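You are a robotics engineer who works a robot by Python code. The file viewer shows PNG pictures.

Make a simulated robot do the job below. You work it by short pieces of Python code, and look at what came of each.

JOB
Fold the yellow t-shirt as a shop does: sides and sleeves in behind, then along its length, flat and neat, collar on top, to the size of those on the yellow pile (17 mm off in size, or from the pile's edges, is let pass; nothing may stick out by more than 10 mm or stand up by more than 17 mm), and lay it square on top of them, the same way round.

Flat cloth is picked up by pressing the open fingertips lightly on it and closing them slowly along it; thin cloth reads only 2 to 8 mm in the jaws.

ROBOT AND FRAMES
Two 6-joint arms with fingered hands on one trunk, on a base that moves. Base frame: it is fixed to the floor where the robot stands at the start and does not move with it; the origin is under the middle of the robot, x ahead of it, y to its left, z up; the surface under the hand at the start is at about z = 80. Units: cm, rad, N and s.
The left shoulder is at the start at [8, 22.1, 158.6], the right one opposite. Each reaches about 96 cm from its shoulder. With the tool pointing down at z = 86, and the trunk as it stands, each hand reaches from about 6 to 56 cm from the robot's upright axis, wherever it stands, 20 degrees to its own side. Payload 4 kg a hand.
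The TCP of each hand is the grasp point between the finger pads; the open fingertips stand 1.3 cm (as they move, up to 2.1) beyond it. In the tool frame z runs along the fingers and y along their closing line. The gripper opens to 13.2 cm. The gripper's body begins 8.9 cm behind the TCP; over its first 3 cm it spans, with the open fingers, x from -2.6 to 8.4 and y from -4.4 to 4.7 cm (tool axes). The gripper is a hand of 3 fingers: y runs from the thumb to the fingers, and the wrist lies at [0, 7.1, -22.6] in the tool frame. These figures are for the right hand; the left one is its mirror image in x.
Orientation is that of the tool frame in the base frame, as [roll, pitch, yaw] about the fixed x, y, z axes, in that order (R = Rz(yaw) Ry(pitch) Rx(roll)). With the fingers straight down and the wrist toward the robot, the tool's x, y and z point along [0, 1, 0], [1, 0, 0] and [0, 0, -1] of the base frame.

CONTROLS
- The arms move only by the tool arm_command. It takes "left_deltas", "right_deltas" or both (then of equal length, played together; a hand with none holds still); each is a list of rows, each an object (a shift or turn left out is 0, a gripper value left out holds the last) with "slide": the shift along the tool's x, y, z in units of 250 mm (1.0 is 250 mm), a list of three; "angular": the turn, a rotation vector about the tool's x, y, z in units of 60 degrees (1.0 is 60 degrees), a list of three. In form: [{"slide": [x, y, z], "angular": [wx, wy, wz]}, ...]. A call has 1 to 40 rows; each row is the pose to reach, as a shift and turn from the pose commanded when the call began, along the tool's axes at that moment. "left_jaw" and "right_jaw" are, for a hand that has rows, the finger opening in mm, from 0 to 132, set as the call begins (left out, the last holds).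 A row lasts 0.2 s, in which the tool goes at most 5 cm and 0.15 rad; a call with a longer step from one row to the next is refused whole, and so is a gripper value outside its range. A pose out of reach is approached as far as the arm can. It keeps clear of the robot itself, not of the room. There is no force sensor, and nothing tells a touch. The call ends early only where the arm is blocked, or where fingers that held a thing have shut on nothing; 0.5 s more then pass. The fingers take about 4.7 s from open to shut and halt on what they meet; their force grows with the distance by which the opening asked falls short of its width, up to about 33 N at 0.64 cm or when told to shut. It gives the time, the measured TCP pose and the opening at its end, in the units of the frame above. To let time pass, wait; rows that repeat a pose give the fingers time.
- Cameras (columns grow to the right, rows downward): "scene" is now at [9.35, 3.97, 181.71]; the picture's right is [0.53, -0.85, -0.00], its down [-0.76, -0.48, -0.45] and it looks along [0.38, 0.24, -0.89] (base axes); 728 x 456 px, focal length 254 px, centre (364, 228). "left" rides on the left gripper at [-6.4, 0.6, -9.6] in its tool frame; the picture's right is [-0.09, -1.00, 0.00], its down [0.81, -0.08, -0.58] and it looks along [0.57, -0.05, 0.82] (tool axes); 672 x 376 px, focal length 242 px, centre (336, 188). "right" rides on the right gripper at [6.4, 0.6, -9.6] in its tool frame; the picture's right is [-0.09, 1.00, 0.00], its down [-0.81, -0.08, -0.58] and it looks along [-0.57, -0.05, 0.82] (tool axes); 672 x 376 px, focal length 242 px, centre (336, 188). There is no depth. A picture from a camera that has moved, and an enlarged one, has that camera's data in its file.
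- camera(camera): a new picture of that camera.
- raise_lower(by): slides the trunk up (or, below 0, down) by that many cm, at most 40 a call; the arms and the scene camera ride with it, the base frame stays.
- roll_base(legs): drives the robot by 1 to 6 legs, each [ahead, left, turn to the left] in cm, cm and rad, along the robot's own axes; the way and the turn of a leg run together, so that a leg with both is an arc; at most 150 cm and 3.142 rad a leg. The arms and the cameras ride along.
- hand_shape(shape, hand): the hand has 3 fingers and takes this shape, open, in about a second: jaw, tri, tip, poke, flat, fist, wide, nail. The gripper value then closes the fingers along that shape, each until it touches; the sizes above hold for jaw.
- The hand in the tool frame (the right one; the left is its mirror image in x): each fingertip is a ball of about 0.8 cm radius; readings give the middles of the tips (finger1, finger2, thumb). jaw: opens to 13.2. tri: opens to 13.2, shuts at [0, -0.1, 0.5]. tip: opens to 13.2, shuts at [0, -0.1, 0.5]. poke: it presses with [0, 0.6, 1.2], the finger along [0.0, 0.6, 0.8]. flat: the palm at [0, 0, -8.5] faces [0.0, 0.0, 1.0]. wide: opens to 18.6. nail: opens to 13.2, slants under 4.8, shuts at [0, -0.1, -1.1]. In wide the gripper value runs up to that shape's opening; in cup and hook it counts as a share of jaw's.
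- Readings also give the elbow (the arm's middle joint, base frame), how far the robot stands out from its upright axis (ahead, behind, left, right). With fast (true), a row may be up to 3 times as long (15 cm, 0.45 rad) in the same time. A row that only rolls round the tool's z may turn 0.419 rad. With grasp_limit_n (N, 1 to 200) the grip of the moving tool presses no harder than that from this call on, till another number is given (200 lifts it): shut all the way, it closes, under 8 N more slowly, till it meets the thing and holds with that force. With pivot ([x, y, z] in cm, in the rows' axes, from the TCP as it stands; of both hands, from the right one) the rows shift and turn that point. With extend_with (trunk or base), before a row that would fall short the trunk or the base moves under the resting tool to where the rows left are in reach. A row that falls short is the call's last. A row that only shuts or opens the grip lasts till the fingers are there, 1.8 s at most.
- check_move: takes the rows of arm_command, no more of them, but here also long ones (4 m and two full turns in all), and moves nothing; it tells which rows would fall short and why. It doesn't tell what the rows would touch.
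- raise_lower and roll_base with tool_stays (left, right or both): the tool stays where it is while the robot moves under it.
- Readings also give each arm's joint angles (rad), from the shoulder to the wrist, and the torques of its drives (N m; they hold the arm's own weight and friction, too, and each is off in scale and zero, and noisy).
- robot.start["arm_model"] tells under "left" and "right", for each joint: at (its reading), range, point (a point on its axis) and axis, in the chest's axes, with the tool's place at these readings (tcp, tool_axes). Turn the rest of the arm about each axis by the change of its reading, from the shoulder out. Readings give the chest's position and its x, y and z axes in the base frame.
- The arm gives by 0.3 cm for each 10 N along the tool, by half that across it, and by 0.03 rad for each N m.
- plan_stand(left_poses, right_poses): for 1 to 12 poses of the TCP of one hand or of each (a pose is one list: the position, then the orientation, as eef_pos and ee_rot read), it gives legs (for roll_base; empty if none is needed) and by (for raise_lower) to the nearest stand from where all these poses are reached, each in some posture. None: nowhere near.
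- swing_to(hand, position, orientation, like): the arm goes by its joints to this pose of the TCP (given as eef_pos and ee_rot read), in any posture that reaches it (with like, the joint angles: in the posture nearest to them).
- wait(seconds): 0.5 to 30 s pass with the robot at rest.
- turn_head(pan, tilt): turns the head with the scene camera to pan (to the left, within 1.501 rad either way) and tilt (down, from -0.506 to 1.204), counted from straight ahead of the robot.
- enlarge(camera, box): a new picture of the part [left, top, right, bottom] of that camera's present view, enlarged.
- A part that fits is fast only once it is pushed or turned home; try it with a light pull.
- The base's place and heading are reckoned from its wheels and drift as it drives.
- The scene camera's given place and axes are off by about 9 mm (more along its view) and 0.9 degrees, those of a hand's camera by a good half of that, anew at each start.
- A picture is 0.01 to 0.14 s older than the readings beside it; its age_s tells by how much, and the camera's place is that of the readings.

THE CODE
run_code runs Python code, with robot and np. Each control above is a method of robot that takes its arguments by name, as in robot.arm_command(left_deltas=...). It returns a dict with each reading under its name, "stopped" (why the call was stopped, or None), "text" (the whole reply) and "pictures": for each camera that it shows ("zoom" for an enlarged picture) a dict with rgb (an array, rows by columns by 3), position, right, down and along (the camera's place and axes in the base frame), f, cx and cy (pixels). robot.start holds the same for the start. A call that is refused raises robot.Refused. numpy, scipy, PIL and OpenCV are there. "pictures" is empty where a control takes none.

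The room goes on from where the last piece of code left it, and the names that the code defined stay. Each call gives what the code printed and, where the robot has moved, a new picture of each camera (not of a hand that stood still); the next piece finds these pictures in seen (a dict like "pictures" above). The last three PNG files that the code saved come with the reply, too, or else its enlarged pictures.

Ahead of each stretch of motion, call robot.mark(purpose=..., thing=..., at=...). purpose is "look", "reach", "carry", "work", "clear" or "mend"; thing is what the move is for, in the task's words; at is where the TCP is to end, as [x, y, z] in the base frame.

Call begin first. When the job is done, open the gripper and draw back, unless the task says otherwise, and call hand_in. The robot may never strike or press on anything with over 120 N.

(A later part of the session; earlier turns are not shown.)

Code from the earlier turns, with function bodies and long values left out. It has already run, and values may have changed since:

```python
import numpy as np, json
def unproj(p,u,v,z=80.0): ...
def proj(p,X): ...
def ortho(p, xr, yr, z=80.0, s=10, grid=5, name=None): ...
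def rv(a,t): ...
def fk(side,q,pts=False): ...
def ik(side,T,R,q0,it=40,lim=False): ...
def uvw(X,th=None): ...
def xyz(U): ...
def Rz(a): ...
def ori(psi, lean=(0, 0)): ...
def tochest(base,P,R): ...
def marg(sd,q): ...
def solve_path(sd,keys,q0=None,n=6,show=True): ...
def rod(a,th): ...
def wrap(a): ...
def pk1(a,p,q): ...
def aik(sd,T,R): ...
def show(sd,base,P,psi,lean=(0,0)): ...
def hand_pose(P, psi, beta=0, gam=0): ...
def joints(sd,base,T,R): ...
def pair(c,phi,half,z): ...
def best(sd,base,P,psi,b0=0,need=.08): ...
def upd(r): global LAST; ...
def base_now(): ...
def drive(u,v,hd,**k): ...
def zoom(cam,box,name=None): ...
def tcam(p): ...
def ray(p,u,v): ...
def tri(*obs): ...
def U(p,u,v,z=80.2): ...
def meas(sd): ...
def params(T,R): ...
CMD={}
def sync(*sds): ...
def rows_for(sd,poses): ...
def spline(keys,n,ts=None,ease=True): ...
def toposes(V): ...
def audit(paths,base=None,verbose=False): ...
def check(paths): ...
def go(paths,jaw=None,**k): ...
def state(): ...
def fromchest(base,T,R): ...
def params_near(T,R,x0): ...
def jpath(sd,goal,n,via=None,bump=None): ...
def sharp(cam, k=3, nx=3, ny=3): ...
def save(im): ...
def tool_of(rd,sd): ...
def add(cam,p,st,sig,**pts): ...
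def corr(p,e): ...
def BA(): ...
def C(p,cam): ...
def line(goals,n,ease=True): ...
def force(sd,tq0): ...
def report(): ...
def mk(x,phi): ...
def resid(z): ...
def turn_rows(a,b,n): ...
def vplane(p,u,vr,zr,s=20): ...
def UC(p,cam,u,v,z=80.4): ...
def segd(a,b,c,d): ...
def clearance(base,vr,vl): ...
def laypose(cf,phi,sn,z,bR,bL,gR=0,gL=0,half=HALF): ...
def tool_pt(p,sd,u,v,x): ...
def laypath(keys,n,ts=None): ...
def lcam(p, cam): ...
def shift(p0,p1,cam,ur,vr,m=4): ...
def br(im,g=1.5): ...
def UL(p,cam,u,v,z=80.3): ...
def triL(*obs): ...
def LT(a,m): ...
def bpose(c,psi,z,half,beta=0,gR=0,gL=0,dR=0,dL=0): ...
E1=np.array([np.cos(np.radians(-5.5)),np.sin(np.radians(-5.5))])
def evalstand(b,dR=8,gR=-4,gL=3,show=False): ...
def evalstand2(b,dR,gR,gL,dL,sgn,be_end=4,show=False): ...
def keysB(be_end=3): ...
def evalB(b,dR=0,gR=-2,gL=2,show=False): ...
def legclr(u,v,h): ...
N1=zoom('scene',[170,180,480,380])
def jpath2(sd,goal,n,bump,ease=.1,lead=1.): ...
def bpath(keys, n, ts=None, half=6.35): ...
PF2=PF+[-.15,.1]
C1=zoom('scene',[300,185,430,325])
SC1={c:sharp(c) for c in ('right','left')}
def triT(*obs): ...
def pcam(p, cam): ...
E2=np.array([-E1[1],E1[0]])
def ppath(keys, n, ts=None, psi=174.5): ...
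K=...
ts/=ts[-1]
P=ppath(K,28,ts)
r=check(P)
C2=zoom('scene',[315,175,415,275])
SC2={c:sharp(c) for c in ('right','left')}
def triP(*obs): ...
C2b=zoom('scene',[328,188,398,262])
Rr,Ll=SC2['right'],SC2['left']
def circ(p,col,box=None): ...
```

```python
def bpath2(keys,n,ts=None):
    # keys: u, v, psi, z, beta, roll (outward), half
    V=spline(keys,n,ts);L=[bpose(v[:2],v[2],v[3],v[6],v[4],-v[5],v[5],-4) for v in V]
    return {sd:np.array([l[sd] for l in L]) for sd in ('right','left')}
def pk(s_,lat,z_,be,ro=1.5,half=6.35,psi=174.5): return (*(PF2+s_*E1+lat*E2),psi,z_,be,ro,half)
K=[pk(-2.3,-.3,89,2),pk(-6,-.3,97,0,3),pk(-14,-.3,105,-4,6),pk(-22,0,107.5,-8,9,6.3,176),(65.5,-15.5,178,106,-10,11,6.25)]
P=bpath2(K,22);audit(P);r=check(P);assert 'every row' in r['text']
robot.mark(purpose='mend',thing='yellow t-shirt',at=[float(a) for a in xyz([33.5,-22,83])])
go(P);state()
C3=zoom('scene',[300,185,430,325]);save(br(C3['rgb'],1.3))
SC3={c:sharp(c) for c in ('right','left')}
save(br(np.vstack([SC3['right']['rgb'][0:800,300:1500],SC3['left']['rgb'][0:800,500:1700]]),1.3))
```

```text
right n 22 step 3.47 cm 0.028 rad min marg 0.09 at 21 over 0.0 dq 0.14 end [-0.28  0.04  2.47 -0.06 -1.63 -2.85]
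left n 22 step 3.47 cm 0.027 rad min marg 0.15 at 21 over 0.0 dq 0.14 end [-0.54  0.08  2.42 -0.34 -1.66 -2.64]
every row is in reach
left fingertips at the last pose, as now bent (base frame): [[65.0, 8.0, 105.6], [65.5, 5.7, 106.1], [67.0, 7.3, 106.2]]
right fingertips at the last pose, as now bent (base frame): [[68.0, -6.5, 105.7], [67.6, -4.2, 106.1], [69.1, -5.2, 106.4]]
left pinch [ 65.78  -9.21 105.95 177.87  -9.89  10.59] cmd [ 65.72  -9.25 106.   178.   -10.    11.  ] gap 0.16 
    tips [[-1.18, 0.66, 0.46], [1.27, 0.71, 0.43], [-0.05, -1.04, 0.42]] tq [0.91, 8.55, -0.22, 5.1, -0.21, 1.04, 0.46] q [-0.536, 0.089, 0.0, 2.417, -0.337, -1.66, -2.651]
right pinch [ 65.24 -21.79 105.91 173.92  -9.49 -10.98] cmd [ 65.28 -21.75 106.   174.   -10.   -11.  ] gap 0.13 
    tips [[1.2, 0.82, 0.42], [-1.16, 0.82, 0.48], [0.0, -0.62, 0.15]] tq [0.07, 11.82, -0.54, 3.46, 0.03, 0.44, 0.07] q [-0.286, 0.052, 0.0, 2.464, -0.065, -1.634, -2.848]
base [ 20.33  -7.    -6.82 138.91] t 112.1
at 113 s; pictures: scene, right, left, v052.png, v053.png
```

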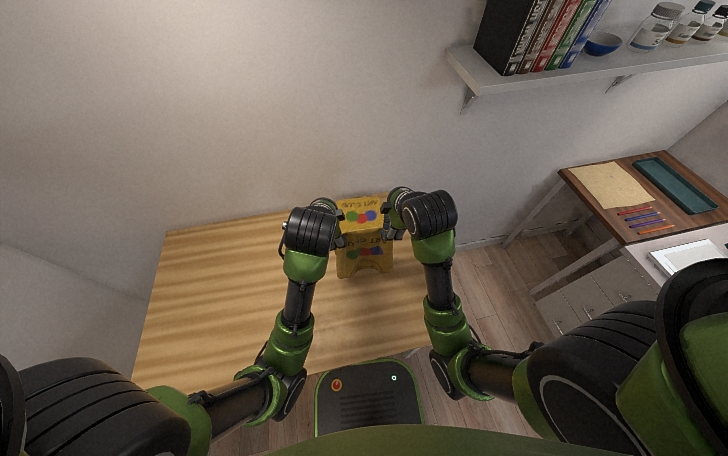

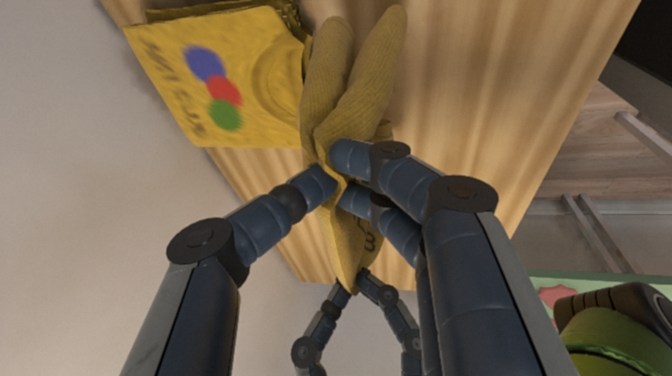

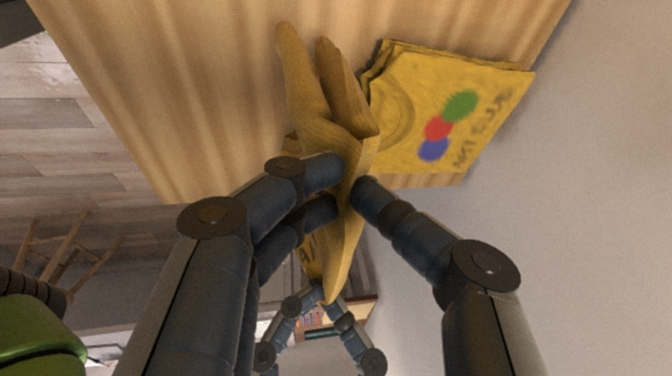

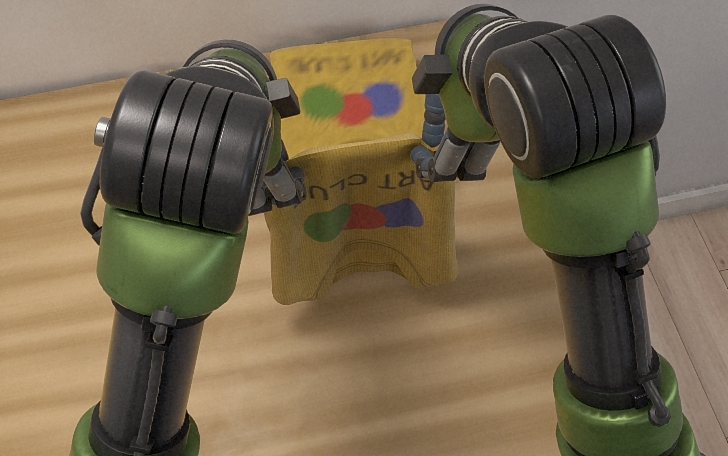

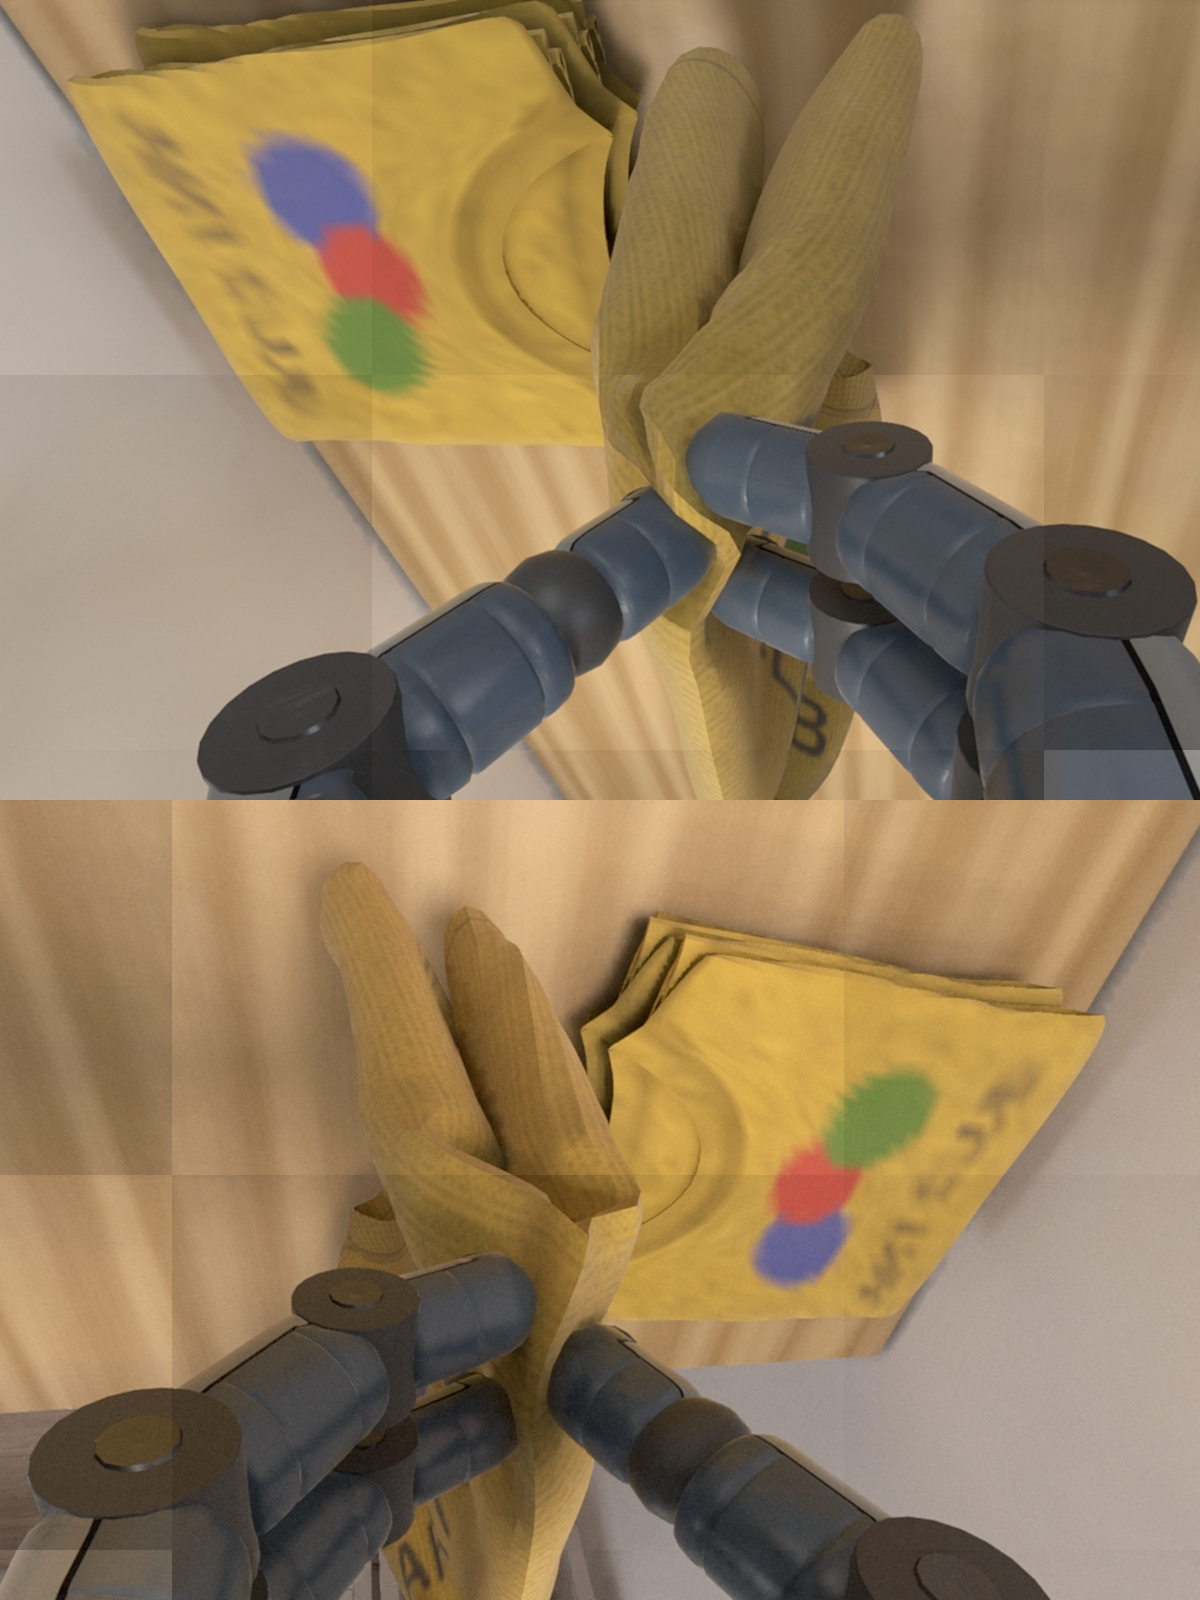

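```python
Bt=(-11.7,-7,-6.8,138.9)
def kb(u,z,be,ro=11,half=6.25,v=-15.5,psi=180): return (u,v,psi,z,be,ro,half)
for k in [kb(33.5,106,-10),kb(33.5,84,0),kb(45,82.8,8),kb(61.5,82.8,0)]:
    g=bpose(k[:2],k[2],k[3],k[6],k[4],-k[5],k[5],-4);print(clearance(Bt,g['right'],g['left']),[joints(sd,Bt,*hand_pose(g[sd][:3],*g[sd][3:]))[0] for sd in g])
drive(-11.7,-7,-6.8);sync();state()
c0=(params(*CMD['left'])[:2]+params(*CMD['right'])[:2])/2
P=bpath2([(*c0,178,105.95,-10,11,6.25),kb(33.5,95,-3),kb(33.8,83.6,5)],14);audit(P);r=check(P);assert 'every row' in r['text']
go(P);state()
save(br(zoom('scene',[290,190,450,340])['rgb'],1.2))
```

```text
(np.float64(16.8), [0.1, 0.0, 0.15, 0.0]) [array([-0.27,  0.05,  2.46, -0.02, -1.62, -2.88]), array([-0.56,  0.08,  2.42, -0.38, -1.67, -2.61])]
(np.float64(16.9), [0.12, 0.0, 0.56, 0.0]) [array([-0.24, -0.14,  1.98,  0.02, -1.12, -2.88]), array([-0.49, -0.12,  1.96, -0.27, -1.17, -2.44])]
(np.float64(17.0), [0.08, 0.0, 0.38, 0.0]) [array([-0.2 ,  0.25,  1.51,  0.07, -1.18, -2.92]), array([-0.31,  0.22,  1.55, -0.09, -1.19, -2.63])]
(np.float64(16.9), [0.03, 0.0, 0.3, 0.0]) [array([-0.18,  0.69,  0.79,  0.08, -0.76, -2.98]), array([-0.21,  0.61,  0.93, -0.09, -0.82, -2.7 ])]
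left pinch [ 34.05  -9.05 105.95 177.69  -9.89  10.53] cmd [ 34.05  -9.05 105.95 177.69  -9.89  10.53] gap 0.16 
    tips [[-1.18, 0.66, 0.46], [1.27, 0.71, 0.43], [-0.05, -1.04, 0.42]] tq [1.29, 8.92, -0.1, 5.05, -0.2, 1.2, 0.44] q [-0.538, 0.087, 0.0, 2.417, -0.337, -1.66, -2.649]
right pinch [ 33.52 -21.59 106.   173.84 -10.   -10.88] cmd [ 33.52 -21.59 106.   173.84 -10.   -10.88] gap 0.13 
    tips [[1.2, 0.82, 0.42], [-1.16, 0.82, 0.48], [0.0, -0.62, 0.15]] tq [0.42, 12.12, -0.04, 3.36, 0.12, 0.54, 0.06] q [-0.291, 0.049, 0.0, 2.468, -0.07, -1.627, -2.847]
base [-11.51  -6.5   -7.1  138.92] t 116.0
right n 14 step 2.53 cm 0.030 rad min marg 0.10 at 13 over 0.0 dq 0.06 end [-0.22 -0.08  1.92  0.05 -1.21 -2.9 ]
left n 14 step 2.53 cm 0.030 rad min marg 0.16 at 0 over 0.0 dq 0.06 end [-0.46 -0.07  1.91 -0.21 -1.24 -2.47]
every row is in reach
left fingertips at the last pose, as now bent (base frame): [[34.1, 0.2, 83.4], [34.7, -2.0, 83.9], [36.2, -0.5, 83.6]]
right fingertips at the last pose, as now bent (base frame): [[37.6, -14.2, 83.5], [37.2, -11.8, 83.9], [38.8, -12.8, 83.8]]
left pinch [ 33.94  -9.28  83.56 179.92   4.98  11.22] cmd [ 33.8   -9.25  83.6  180.     5.    11.  ] gap 0.16 
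    tips [[-1.15, 0.79, 0.53], [1.27, 0.71, 0.43], [-0.05, -1.04, 0.42]] tq [0.26, 6.71, -0.31, 7.19, -0.28, 0.81, 0.52] q [-0.452, -0.072, 0.0, 1.916, -0.199, -1.237, -2.484]
right pinch [ 33.93 -21.72  83.52 176.11   4.87 -10.93] cmd [ 33.8  -21.75  83.6  176.     5.   -11.  ] gap 0.13 
    tips [[1.2, 0.82, 0.42], [-1.16, 0.82, 0.48], [0.0, -0.62, 0.15]] tq [0.3, 9.81, -0.31, 5.19, 0.2, 0.23, 0.04] q [-0.234, -0.08, 0.0, 1.925, 0.042, -1.208, -2.889]
base [-11.5   -6.51  -7.1  138.91] t 120.4
at 121 s; pictures: scene, right, left, v054.png
```

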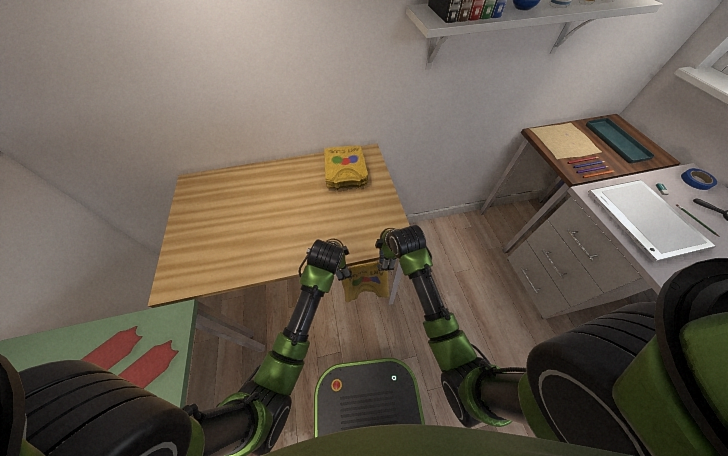

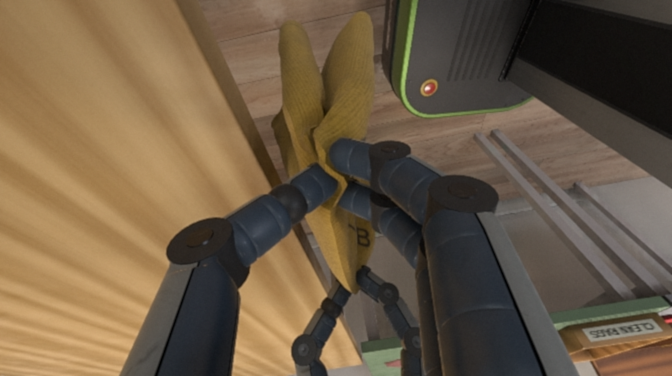

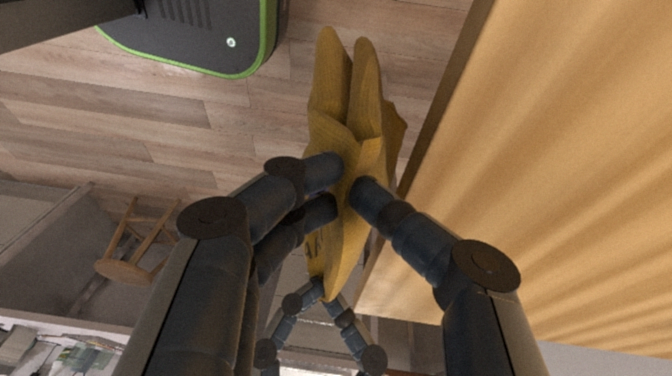

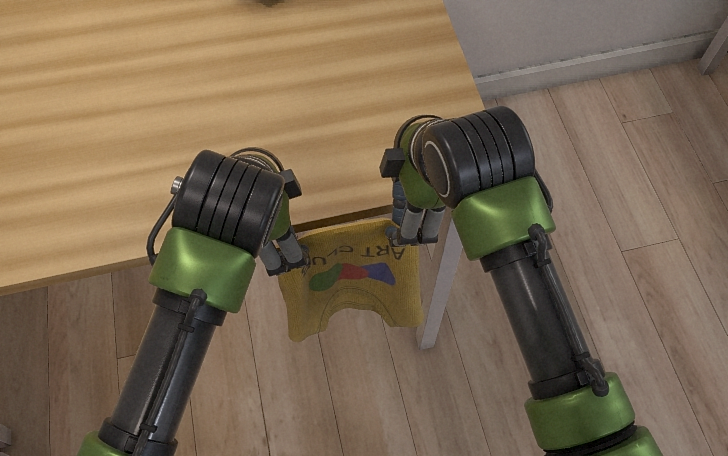

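```python
P=bpath2([kb(33.8,83.6,5),kb(39,82.8,8),kb(47,82.7,8),kb(54,82.7,5)],22,[0,.28,.68,1]);audit(P);r=check(P);assert 'every row' in r['text']
robot.mark(purpose='mend',thing='yellow t-shirt',at=[float(a) for a in xyz([61.5,-22,83.2])])
go(P);state()
D1=zoom('scene',[305,180,415,280]);save(br(D1['rgb'],1.3))
SD1={c:sharp(c) for c in ('right','left')}
save(br(np.vstack([SD1['right']['rgb'][0:900,600:2016],SD1['left']['rgb'][0:900,0:1416]]),1.3))
```

```text
right n 22 step 1.46 cm 0.009 rad min marg 0.05 at 21 over 0.0 dq 0.06 end [-0.19  0.47  1.17  0.08 -1.01 -2.95]
left n 22 step 1.46 cm 0.009 rad min marg 0.33 at 21 over 0.0 dq 0.05 end [-0.25  0.42  1.24 -0.08 -1.04 -2.67]
every row is in reach
left fingertips at the last pose, as now bent (base frame): [[53.6, 5.1, 82.6], [54.3, 2.9, 83.0], [55.8, 4.5, 82.7]]
right fingertips at the last pose, as now bent (base frame): [[57.1, -9.3, 82.7], [56.8, -6.9, 83.0], [58.4, -7.9, 83.0]]
left pinch [  54.1    -9.24   82.66 -179.81    5.09   11.1 ] cmd [ 54.    -9.25  82.7  180.     5.    11.  ] gap 0.16 
    tips [[-1.15, 0.79, 0.53], [1.22, 0.7, 0.61], [-0.05, -1.04, 0.42]] tq [0.99, 16.4, -0.13, 6.7, -0.09, 0.9, 0.46] q [-0.246, 0.417, 0.0, 1.262, -0.084, -1.047, -2.674]
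right pinch [ 54.13 -21.79  82.68 175.98   4.98 -11.1 ] cmd [ 54.   -21.75  82.7  176.     5.   -11.  ] gap 0.13 
    tips [[1.2, 0.82, 0.42], [-1.16, 0.82, 0.48], [0.0, -0.62, 0.15]] tq [0.03, 23.63, -0.3, 5.12, 0.14, 0.39, 0.08] q [-0.19, 0.469, 0.0, 1.18, 0.079, -1.016, -2.946]
base [-11.5   -6.51  -7.1  138.91] t 126.1
at 126 s; pictures: scene, right, left, v055.png, v056.png
```

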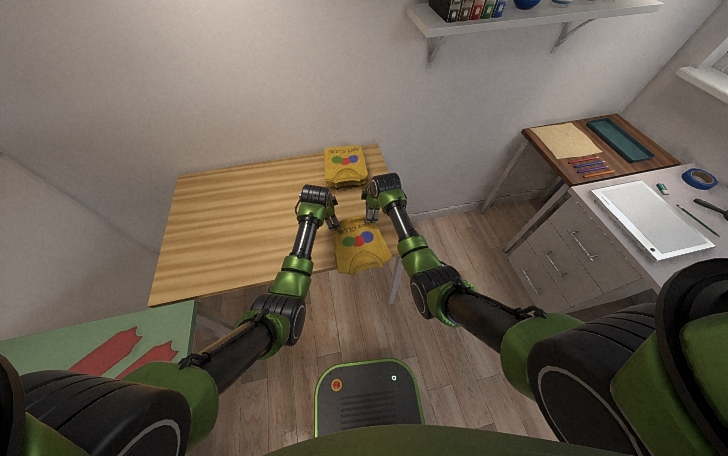

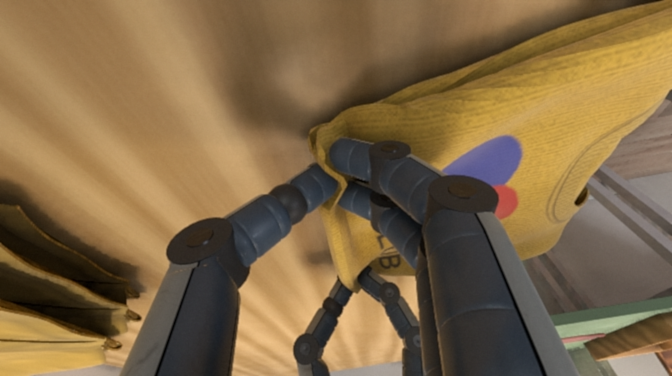

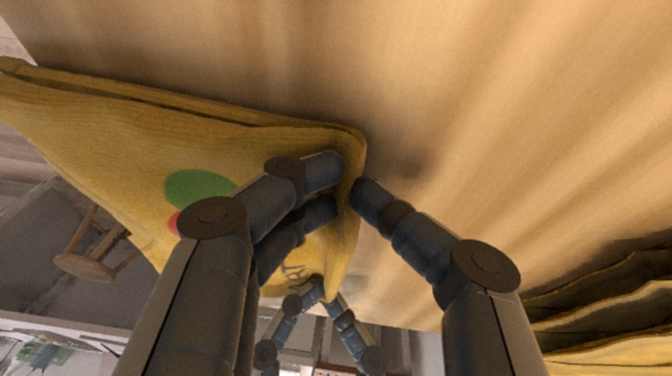

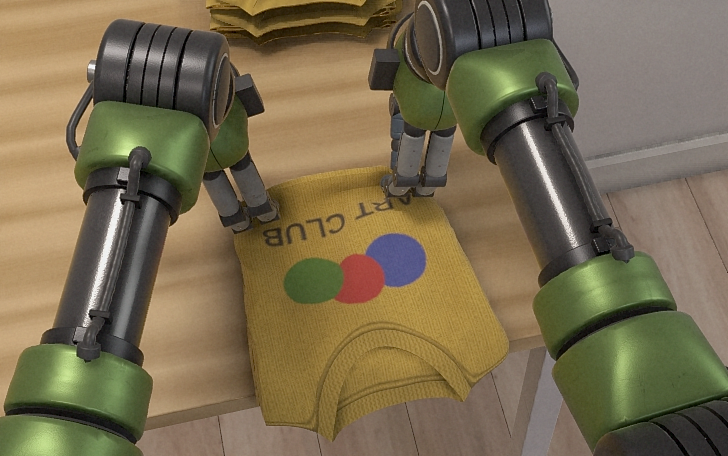

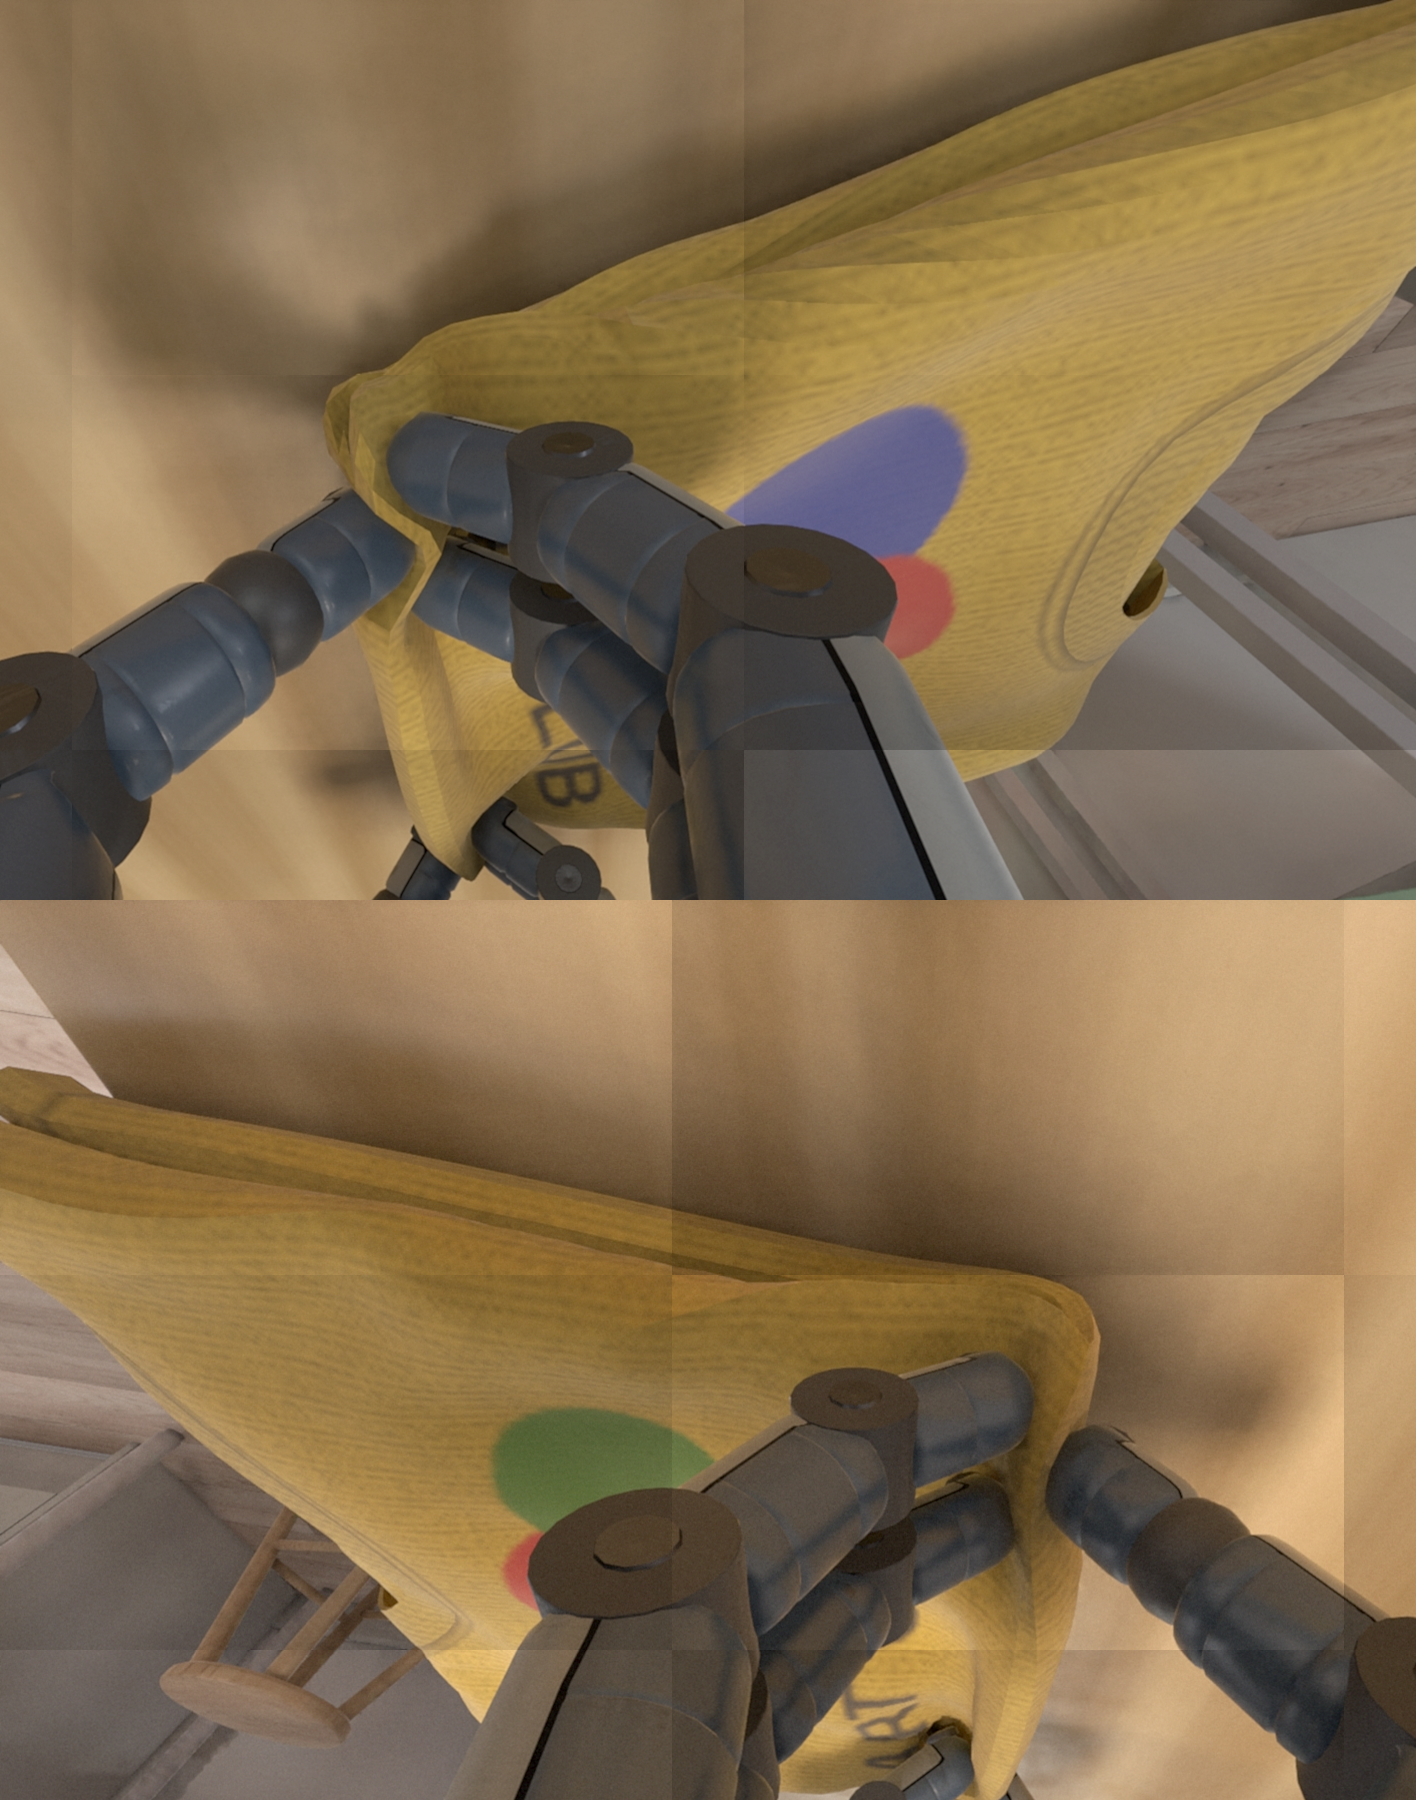

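```python
Rr,Ll=SD1['right'],SD1['left']
save(br(np.hstack([ortho(C(p,c),(28,60),(-30,-2),z=83,s=20,grid=2) for p,c in ((Ll,'left'),(Rr,'right'),(D1,'scene'))]),1.3))
print('red near',triT((Rr,'right',1555,605),(Ll,'left',504,672)))
print('neck seam',triT((Rr,'right',1672,560),(Ll,'left',310,590)))
print('shoulder L',triT((D1,'scene',266,423),(Rr,'right',1672,728)))
print('shoulder R',triT((D1,'scene',509,348),(Ll,'left',478,815)))
```

```text
red near (array([ 42.51, -15.79,  82.14]), 0.05)
neck seam (array([ 38.24, -14.68,  81.12]), 0.38)
shoulder L (array([35.27, -6.79, 81.5 ]), 0.07)
shoulder R (array([ 37.17, -26.32,  81.61]), 0.01)
at 126 s; pictures: v057.png
```

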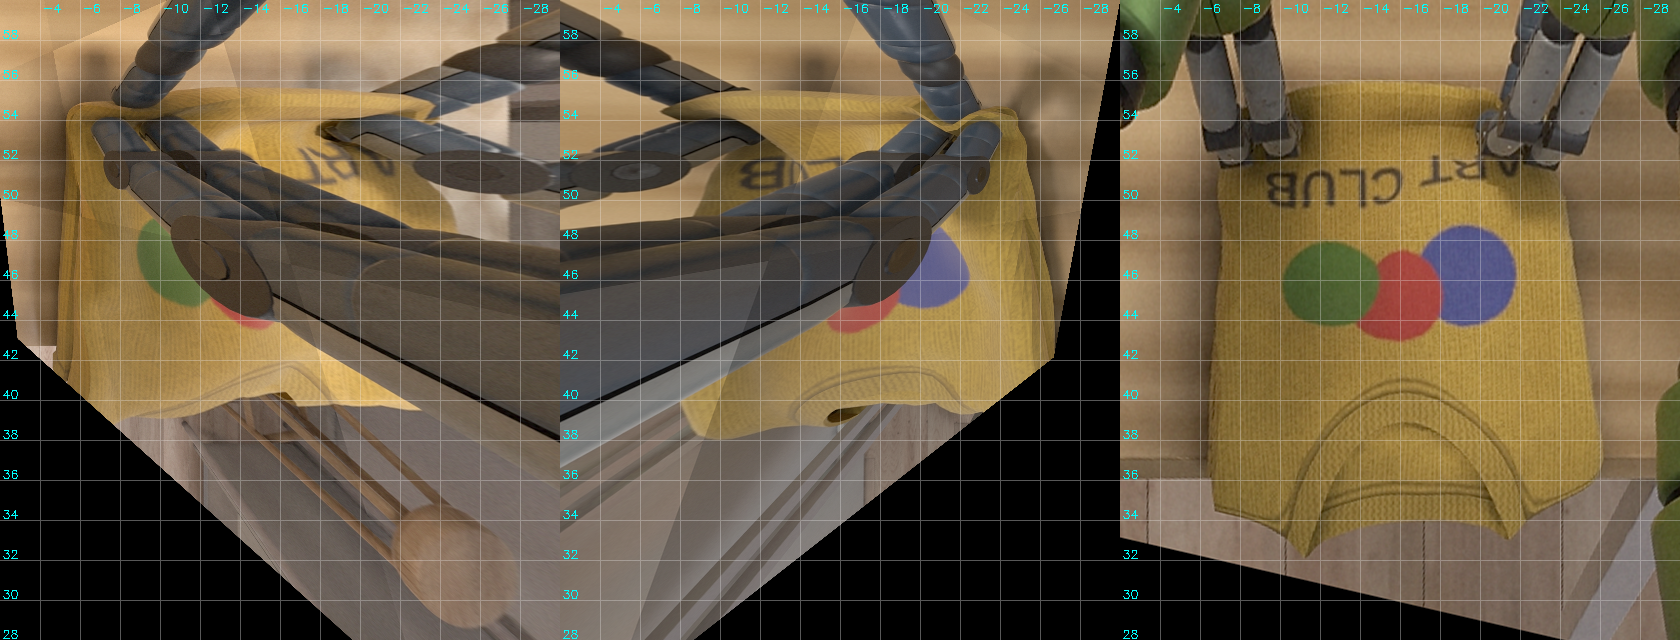

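```python
Bn=base_now()
def rel(ahead,left,z,be,dz=0,ro=1.5,dpsi=0):
    c=np.array(Bn[:2])+Rz(np.radians(Bn[2]))[:2,:2]@[ahead,left]
    return bpose(c,180+Bn[2]+dpsi,z+dz,6.35,be,-ro,ro,-4)
for ahead,be in [(40,0),(40,-40),(36,-40),(32,0),(32,-40),(76,0),(76,30),(72,40)]:
    g=rel(ahead,0,82.5,be,dpsi=3);P={sd:jpath2(sd,g[sd],8,[0]*6) for sd in g}
    r=robot.check_move(**{sd+'_deltas':rows_for(sd,toposes(V)) for sd,V in P.items()})
    print(ahead,be,[joints(sd,Bn,*hand_pose(g[sd][:3],*g[sd][3:])) for sd in g]);print('    ',[l[:150] for l in r['text'].split('\n') if 'fingertips' not in l])
```

```text
40 0 [(array([-0.54, -0.23,  2.03, -0.35, -1.19, -2.55]), 0), (array([-0.58, -0.24,  2.03, -0.39, -1.22, -2.48]), 0)]
     ['every row is in reach']
40 -40 [(array([-0.91, -0.48,  1.92, -1.45, -0.9 , -1.52]), 0), (array([-0.98, -0.47,  1.91, -1.44, -1.  , -1.51]), 0)]
     ['right hand would fall short: row 3, 4, 5, 6, 7 (row 3: the arm would meet the other arm; short by 3.4 cm and 0.087 rad; another posture of the arm rea']
36 -40 [(array([-1.09, -0.54,  1.95, -1.46, -1.08, -1.46]), 0), (array([-1.16, -0.52,  1.94, -1.44, -1.18, -1.46]), 0)]
     ['left hand would fall short: row 2, 3 (row 2: the arm would meet the other arm; short by 2.0 cm and 0.035 rad; another posture of the arm reaches the l', 'right hand would fall short: row 2, 3 (row 2: the arm would meet the other arm; short by 2.0 cm and 0.035 rad; another posture of the arm reaches the ']
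32 0 [(array([-0.72, -0.41,  2.17, -0.46, -1.22, -2.35]), 0), (array([-0.77, -0.41,  2.17, -0.5 , -1.26, -2.28]), 0)]
     ['left hand would fall short: row 4 (row 4: the arm would meet the other arm; short by 2.5 cm and 0.017 rad; another posture of the arm reaches the last', 'right hand would fall short: row 4, 5 (row 4: the arm would meet the other arm; short by 0.7 cm and 0.0 rad; another posture of the arm reaches the la']
32 -40 [(array([-1.32, -0.58,  1.97, -1.44, -1.3 , -1.41]), 0), (array([-1.38, -0.55,  1.95, -1.42, -1.39, -1.41]), 0)]
     ['left hand would fall short: row 2 (row 2: the arm would meet the other arm; short by 4.6 cm and 0.07 rad; another posture of the arm reaches the last ', 'right hand would fall short: row 2 (row 2: the arm would meet the other arm; short by 6.1 cm and 0.087 rad; another posture of the arm reaches the las']
76 0 [(array([-0.24,  0.83,  0.52, -0.23, -0.69, -2.75]), 0), (array([-0.26,  0.8 ,  0.59, -0.27, -0.73, -2.68]), 0)]
     ['every row is in reach']
76 30 [(array([-0.2 ,  1.05,  0.21, -0.02, -1.09, -2.9 ]), np.float64(10.173263136463248)), (array([-0.2 ,  1.05,  0.21, -0.03, -1.09, -2.86]), np.float64(9.640383663275259))]
     ['every row is in reach']
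72 40 [(array([-0.2 ,  1.04,  0.21,  0.02, -1.25, -2.92]), np.float64(10.696106052624742)), (array([-0.2 ,  1.04,  0.21,  0.02, -1.25, -2.88]), np.float64(10.138700016937918))]
     ['every row is in reach']
at 126 s; pictures: scene
```

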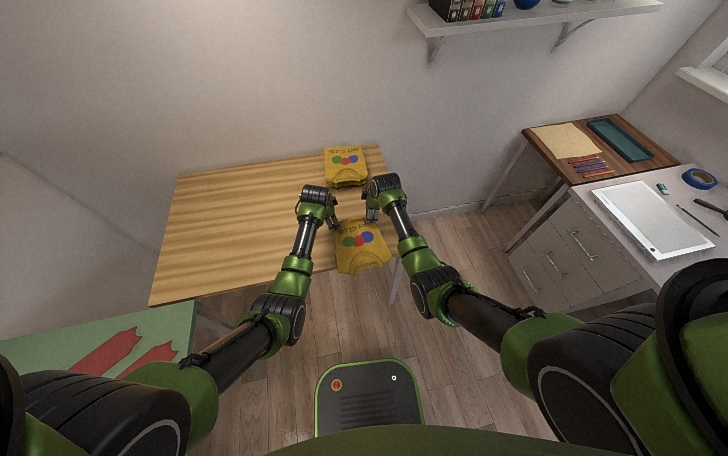

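```python
K=[kb(54,82.7,5),(58.5,-13.5,183,82.7,0,7,6.3),(60.3,-5,187,82.7,-10,3,6.35),(60.8,4,188,82.6,-16,1.5,6.35)]
P=bpath2(K,20,[0,.25,.62,1]);audit(P);r=check(P);assert 'every row' in r['text']
robot.mark(purpose='mend',thing='yellow t-shirt',at=[float(a) for a in xyz(P['right'][-1][:3])])
go(P);state()
D2=zoom('scene',[255,175,385,295]);save(br(D2['rgb'],1.3))
```

```text
right n 20 step 2.14 cm 0.046 rad min marg 0.03 at 4 over 0.0 dq 0.06 end [-0.56  0.71  0.66 -0.61 -0.51 -2.37]
left n 20 step 2.09 cm 0.047 rad min marg 0.25 at 19 over 0.0 dq 0.04 end [ 0.01  0.26  1.39 -0.3  -0.71 -2.75]
every row is in reach
left fingertips at the last pose, as now bent (base frame): [[54.5, 25.4, 82.3], [55.5, 23.2, 82.3], [56.6, 24.9, 83.0]]
right fingertips at the last pose, as now bent (base frame): [[60.1, 11.4, 82.5], [59.3, 13.7, 82.4], [60.9, 12.9, 83.1]]
left pinch [  60.05   10.23   82.54 -171.89  -16.01    1.61] cmd [  59.92   10.29   82.6  -172.    -16.      1.5 ] gap 0.18 
    tips [[-1.23, 0.7, 0.49], [1.14, 0.68, 0.51], [-0.05, -1.04, 0.42]] tq [0.66, 12.91, -0.14, 7.34, -0.32, 1.06, 0.41] q [0.01, 0.26, 0.0, 1.401, -0.291, -0.716, -2.758]
right pinch [  61.83   -2.35   82.54 -176.07  -15.79   -1.31] cmd [  61.68   -2.29   82.6  -176.    -16.     -1.5 ] gap 0.1 
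    tips [[1.2, 0.82, 0.42], [-1.16, 0.82, 0.48], [0.0, -0.62, 0.15]] tq [0.39, 26.74, -0.31, 4.66, -0.19, 0.2, 0.02] q [-0.562, 0.719, 0.0, 0.663, -0.611, -0.515, -2.367]
base [-11.5   -6.51  -6.99 138.91] t 131.5
at 132 s; pictures: scene, right, left, v058.png
```

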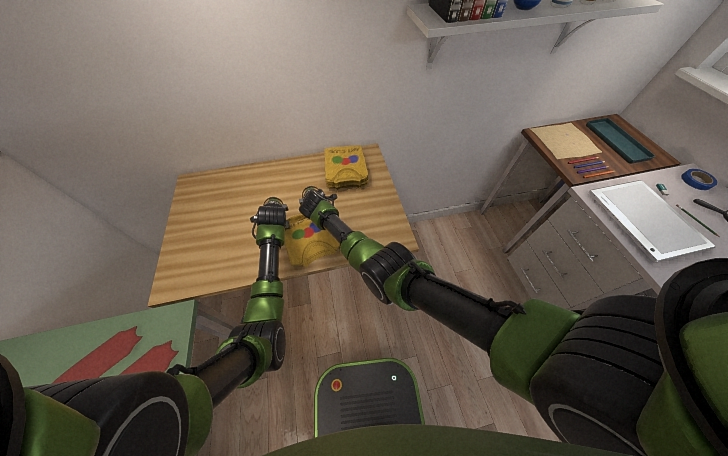

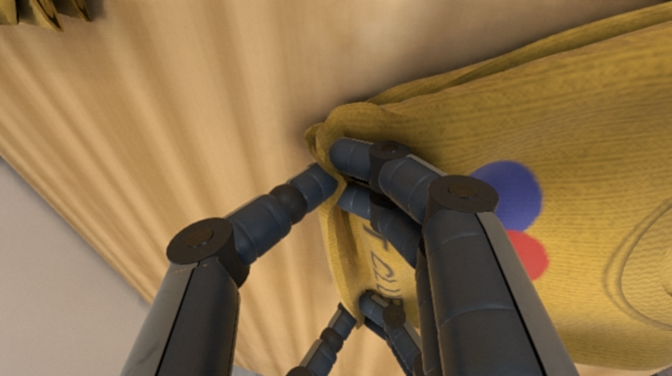

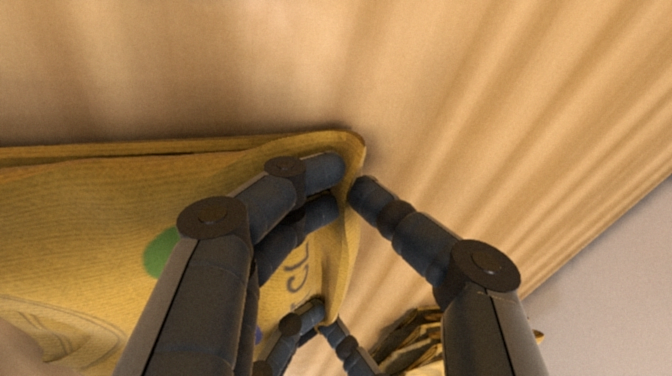

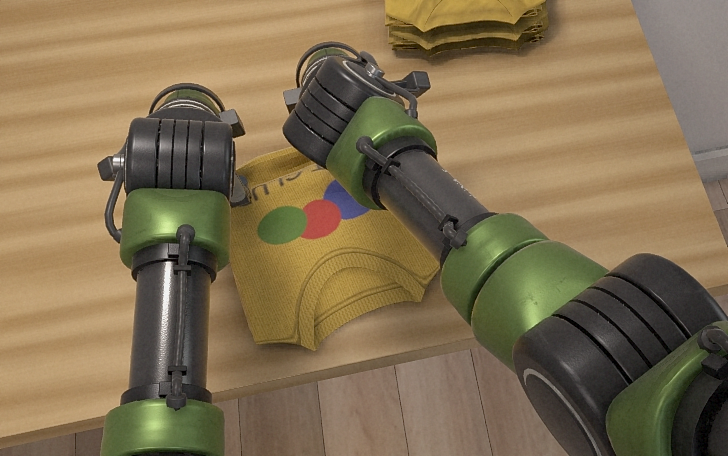

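```python
drive(9,3,4,tool_stays='both');sync();state()
E8=np.array([np.cos(np.radians(8)),np.sin(np.radians(8))]);c8=np.array([60.8,4])
def k8(s_,z_,be,ro=1.5,half=6.35): return (*(c8+s_*E8),188,z_,be,ro,half)
P=bpath2([k8(0,82.6,-16),k8(.3,82.2,2)],5);audit(P);go(P)
P=bpath2([k8(.3,82.2,2),k8(1.4,82.2,2),k8(2.2,83.2,2),k8(1.5,89,0)],12,[0,.35,.6,1]);audit(P);r=check(P);assert 'every row' in r['text']
go(P,jaw=24);state()
D3=zoom('scene',[280,205,420,350]);save(br(D3['rgb'],1.3))
SD3={c:sharp(c) for c in ('right','left')}
save(br(np.vstack([SD3['right']['rgb'][0:800,600:2016],SD3['left']['rgb'][0:800,0:1416]]),1.3))
```

```text
left pinch [  60.25   10.3    82.6  -171.61  -15.9     1.61] cmd [  60.25   10.3    82.6  -171.61  -15.9     1.61] gap 0.18 
    tips [[-1.23, 0.7, 0.49], [1.14, 0.68, 0.51], [-0.05, -1.04, 0.42]] tq [0.21, 6.59, -0.22, 7.01, -0.46, 0.68, 0.41] q [-0.555, -0.079, 0.0, 1.808, -0.62, -0.944, -2.346]
right pinch [  62.03   -2.35   82.65 -175.72  -15.9    -1.49] cmd [  62.03   -2.35   82.65 -175.72  -15.9    -1.49] gap 0.1 
    tips [[1.2, 0.82, 0.42], [-1.16, 0.82, 0.48], [0.0, -0.62, 0.15]] tq [0.31, 8.73, -0.03, 4.89, -0.25, 0.35, -0.04] q [-0.386, -0.129, 0.0, 1.861, -0.405, -0.827, -2.621]
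base [  9.34   2.46   4.13 138.91] t 136.8
right n 5 step 0.32 cm 0.098 rad min marg 0.22 at 4 over 0.0 dq 0.10 end [-0.33  0.05  1.74 -0.2  -1.16 -2.78]
left n 5 step 0.29 cm 0.098 rad min marg 0.42 at 4 over 0.0 dq 0.09 end [-0.45  0.08  1.71 -0.31 -1.2  -2.58]
right n 12 step 1.44 cm 0.009 rad min marg 0.18 at 11 over 0.0 dq 0.04 end [-0.32  0.09  1.88 -0.2  -1.31 -2.82]
left n 12 step 1.44 cm 0.009 rad min marg 0.36 at 11 over 0.0 dq 0.04 end [-0.45  0.12  1.85 -0.31 -1.34 -2.64]
every row is in reach
left fingertips at the last pose, as now bent (base frame): [[55.7, 26.0, 89.0], [56.7, 23.9, 89.1], [58.0, 25.6, 89.1]]
right fingertips at the last pose, as now bent (base frame): [[61.4, 12.1, 89.1], [60.6, 14.4, 89.0], [62.3, 13.7, 89.3]]
left pinch [  61.45   10.6    88.92 -172.      0.21    1.72] cmd [  61.4   10.5   89.  -172.     0.     1.5] gap 2.5 
    tips [[-1.27, 2.04, 0.44], [1.15, 1.99, 0.46], [0.02, -2.07, 0.4]] tq [0.48, 10.61, -0.19, 6.53, -0.31, 0.81, 0.46] q [-0.447, 0.122, 0.0, 1.854, -0.307, -1.347, -2.646]
right pinch [  63.16   -1.97   89.   -175.76    0.32   -1.38] cmd [  63.17   -2.08   89.   -176.      0.     -1.5 ] gap 2.47 
    tips [[1.16, 2.05, 0.51], [-1.11, 1.95, 0.45], [-0.07, -2.09, 0.51]] tq [-1.07, 15.21, -0.35, 4.77, -0.11, 0.27, 0.13] q [-0.326, 0.096, 0.0, 1.888, -0.195, -1.316, -2.824]
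base [  9.33   2.45   4.13 138.91] t 142.7
at 143 s; pictures: scene, right, left, v059.png, v060.png
```

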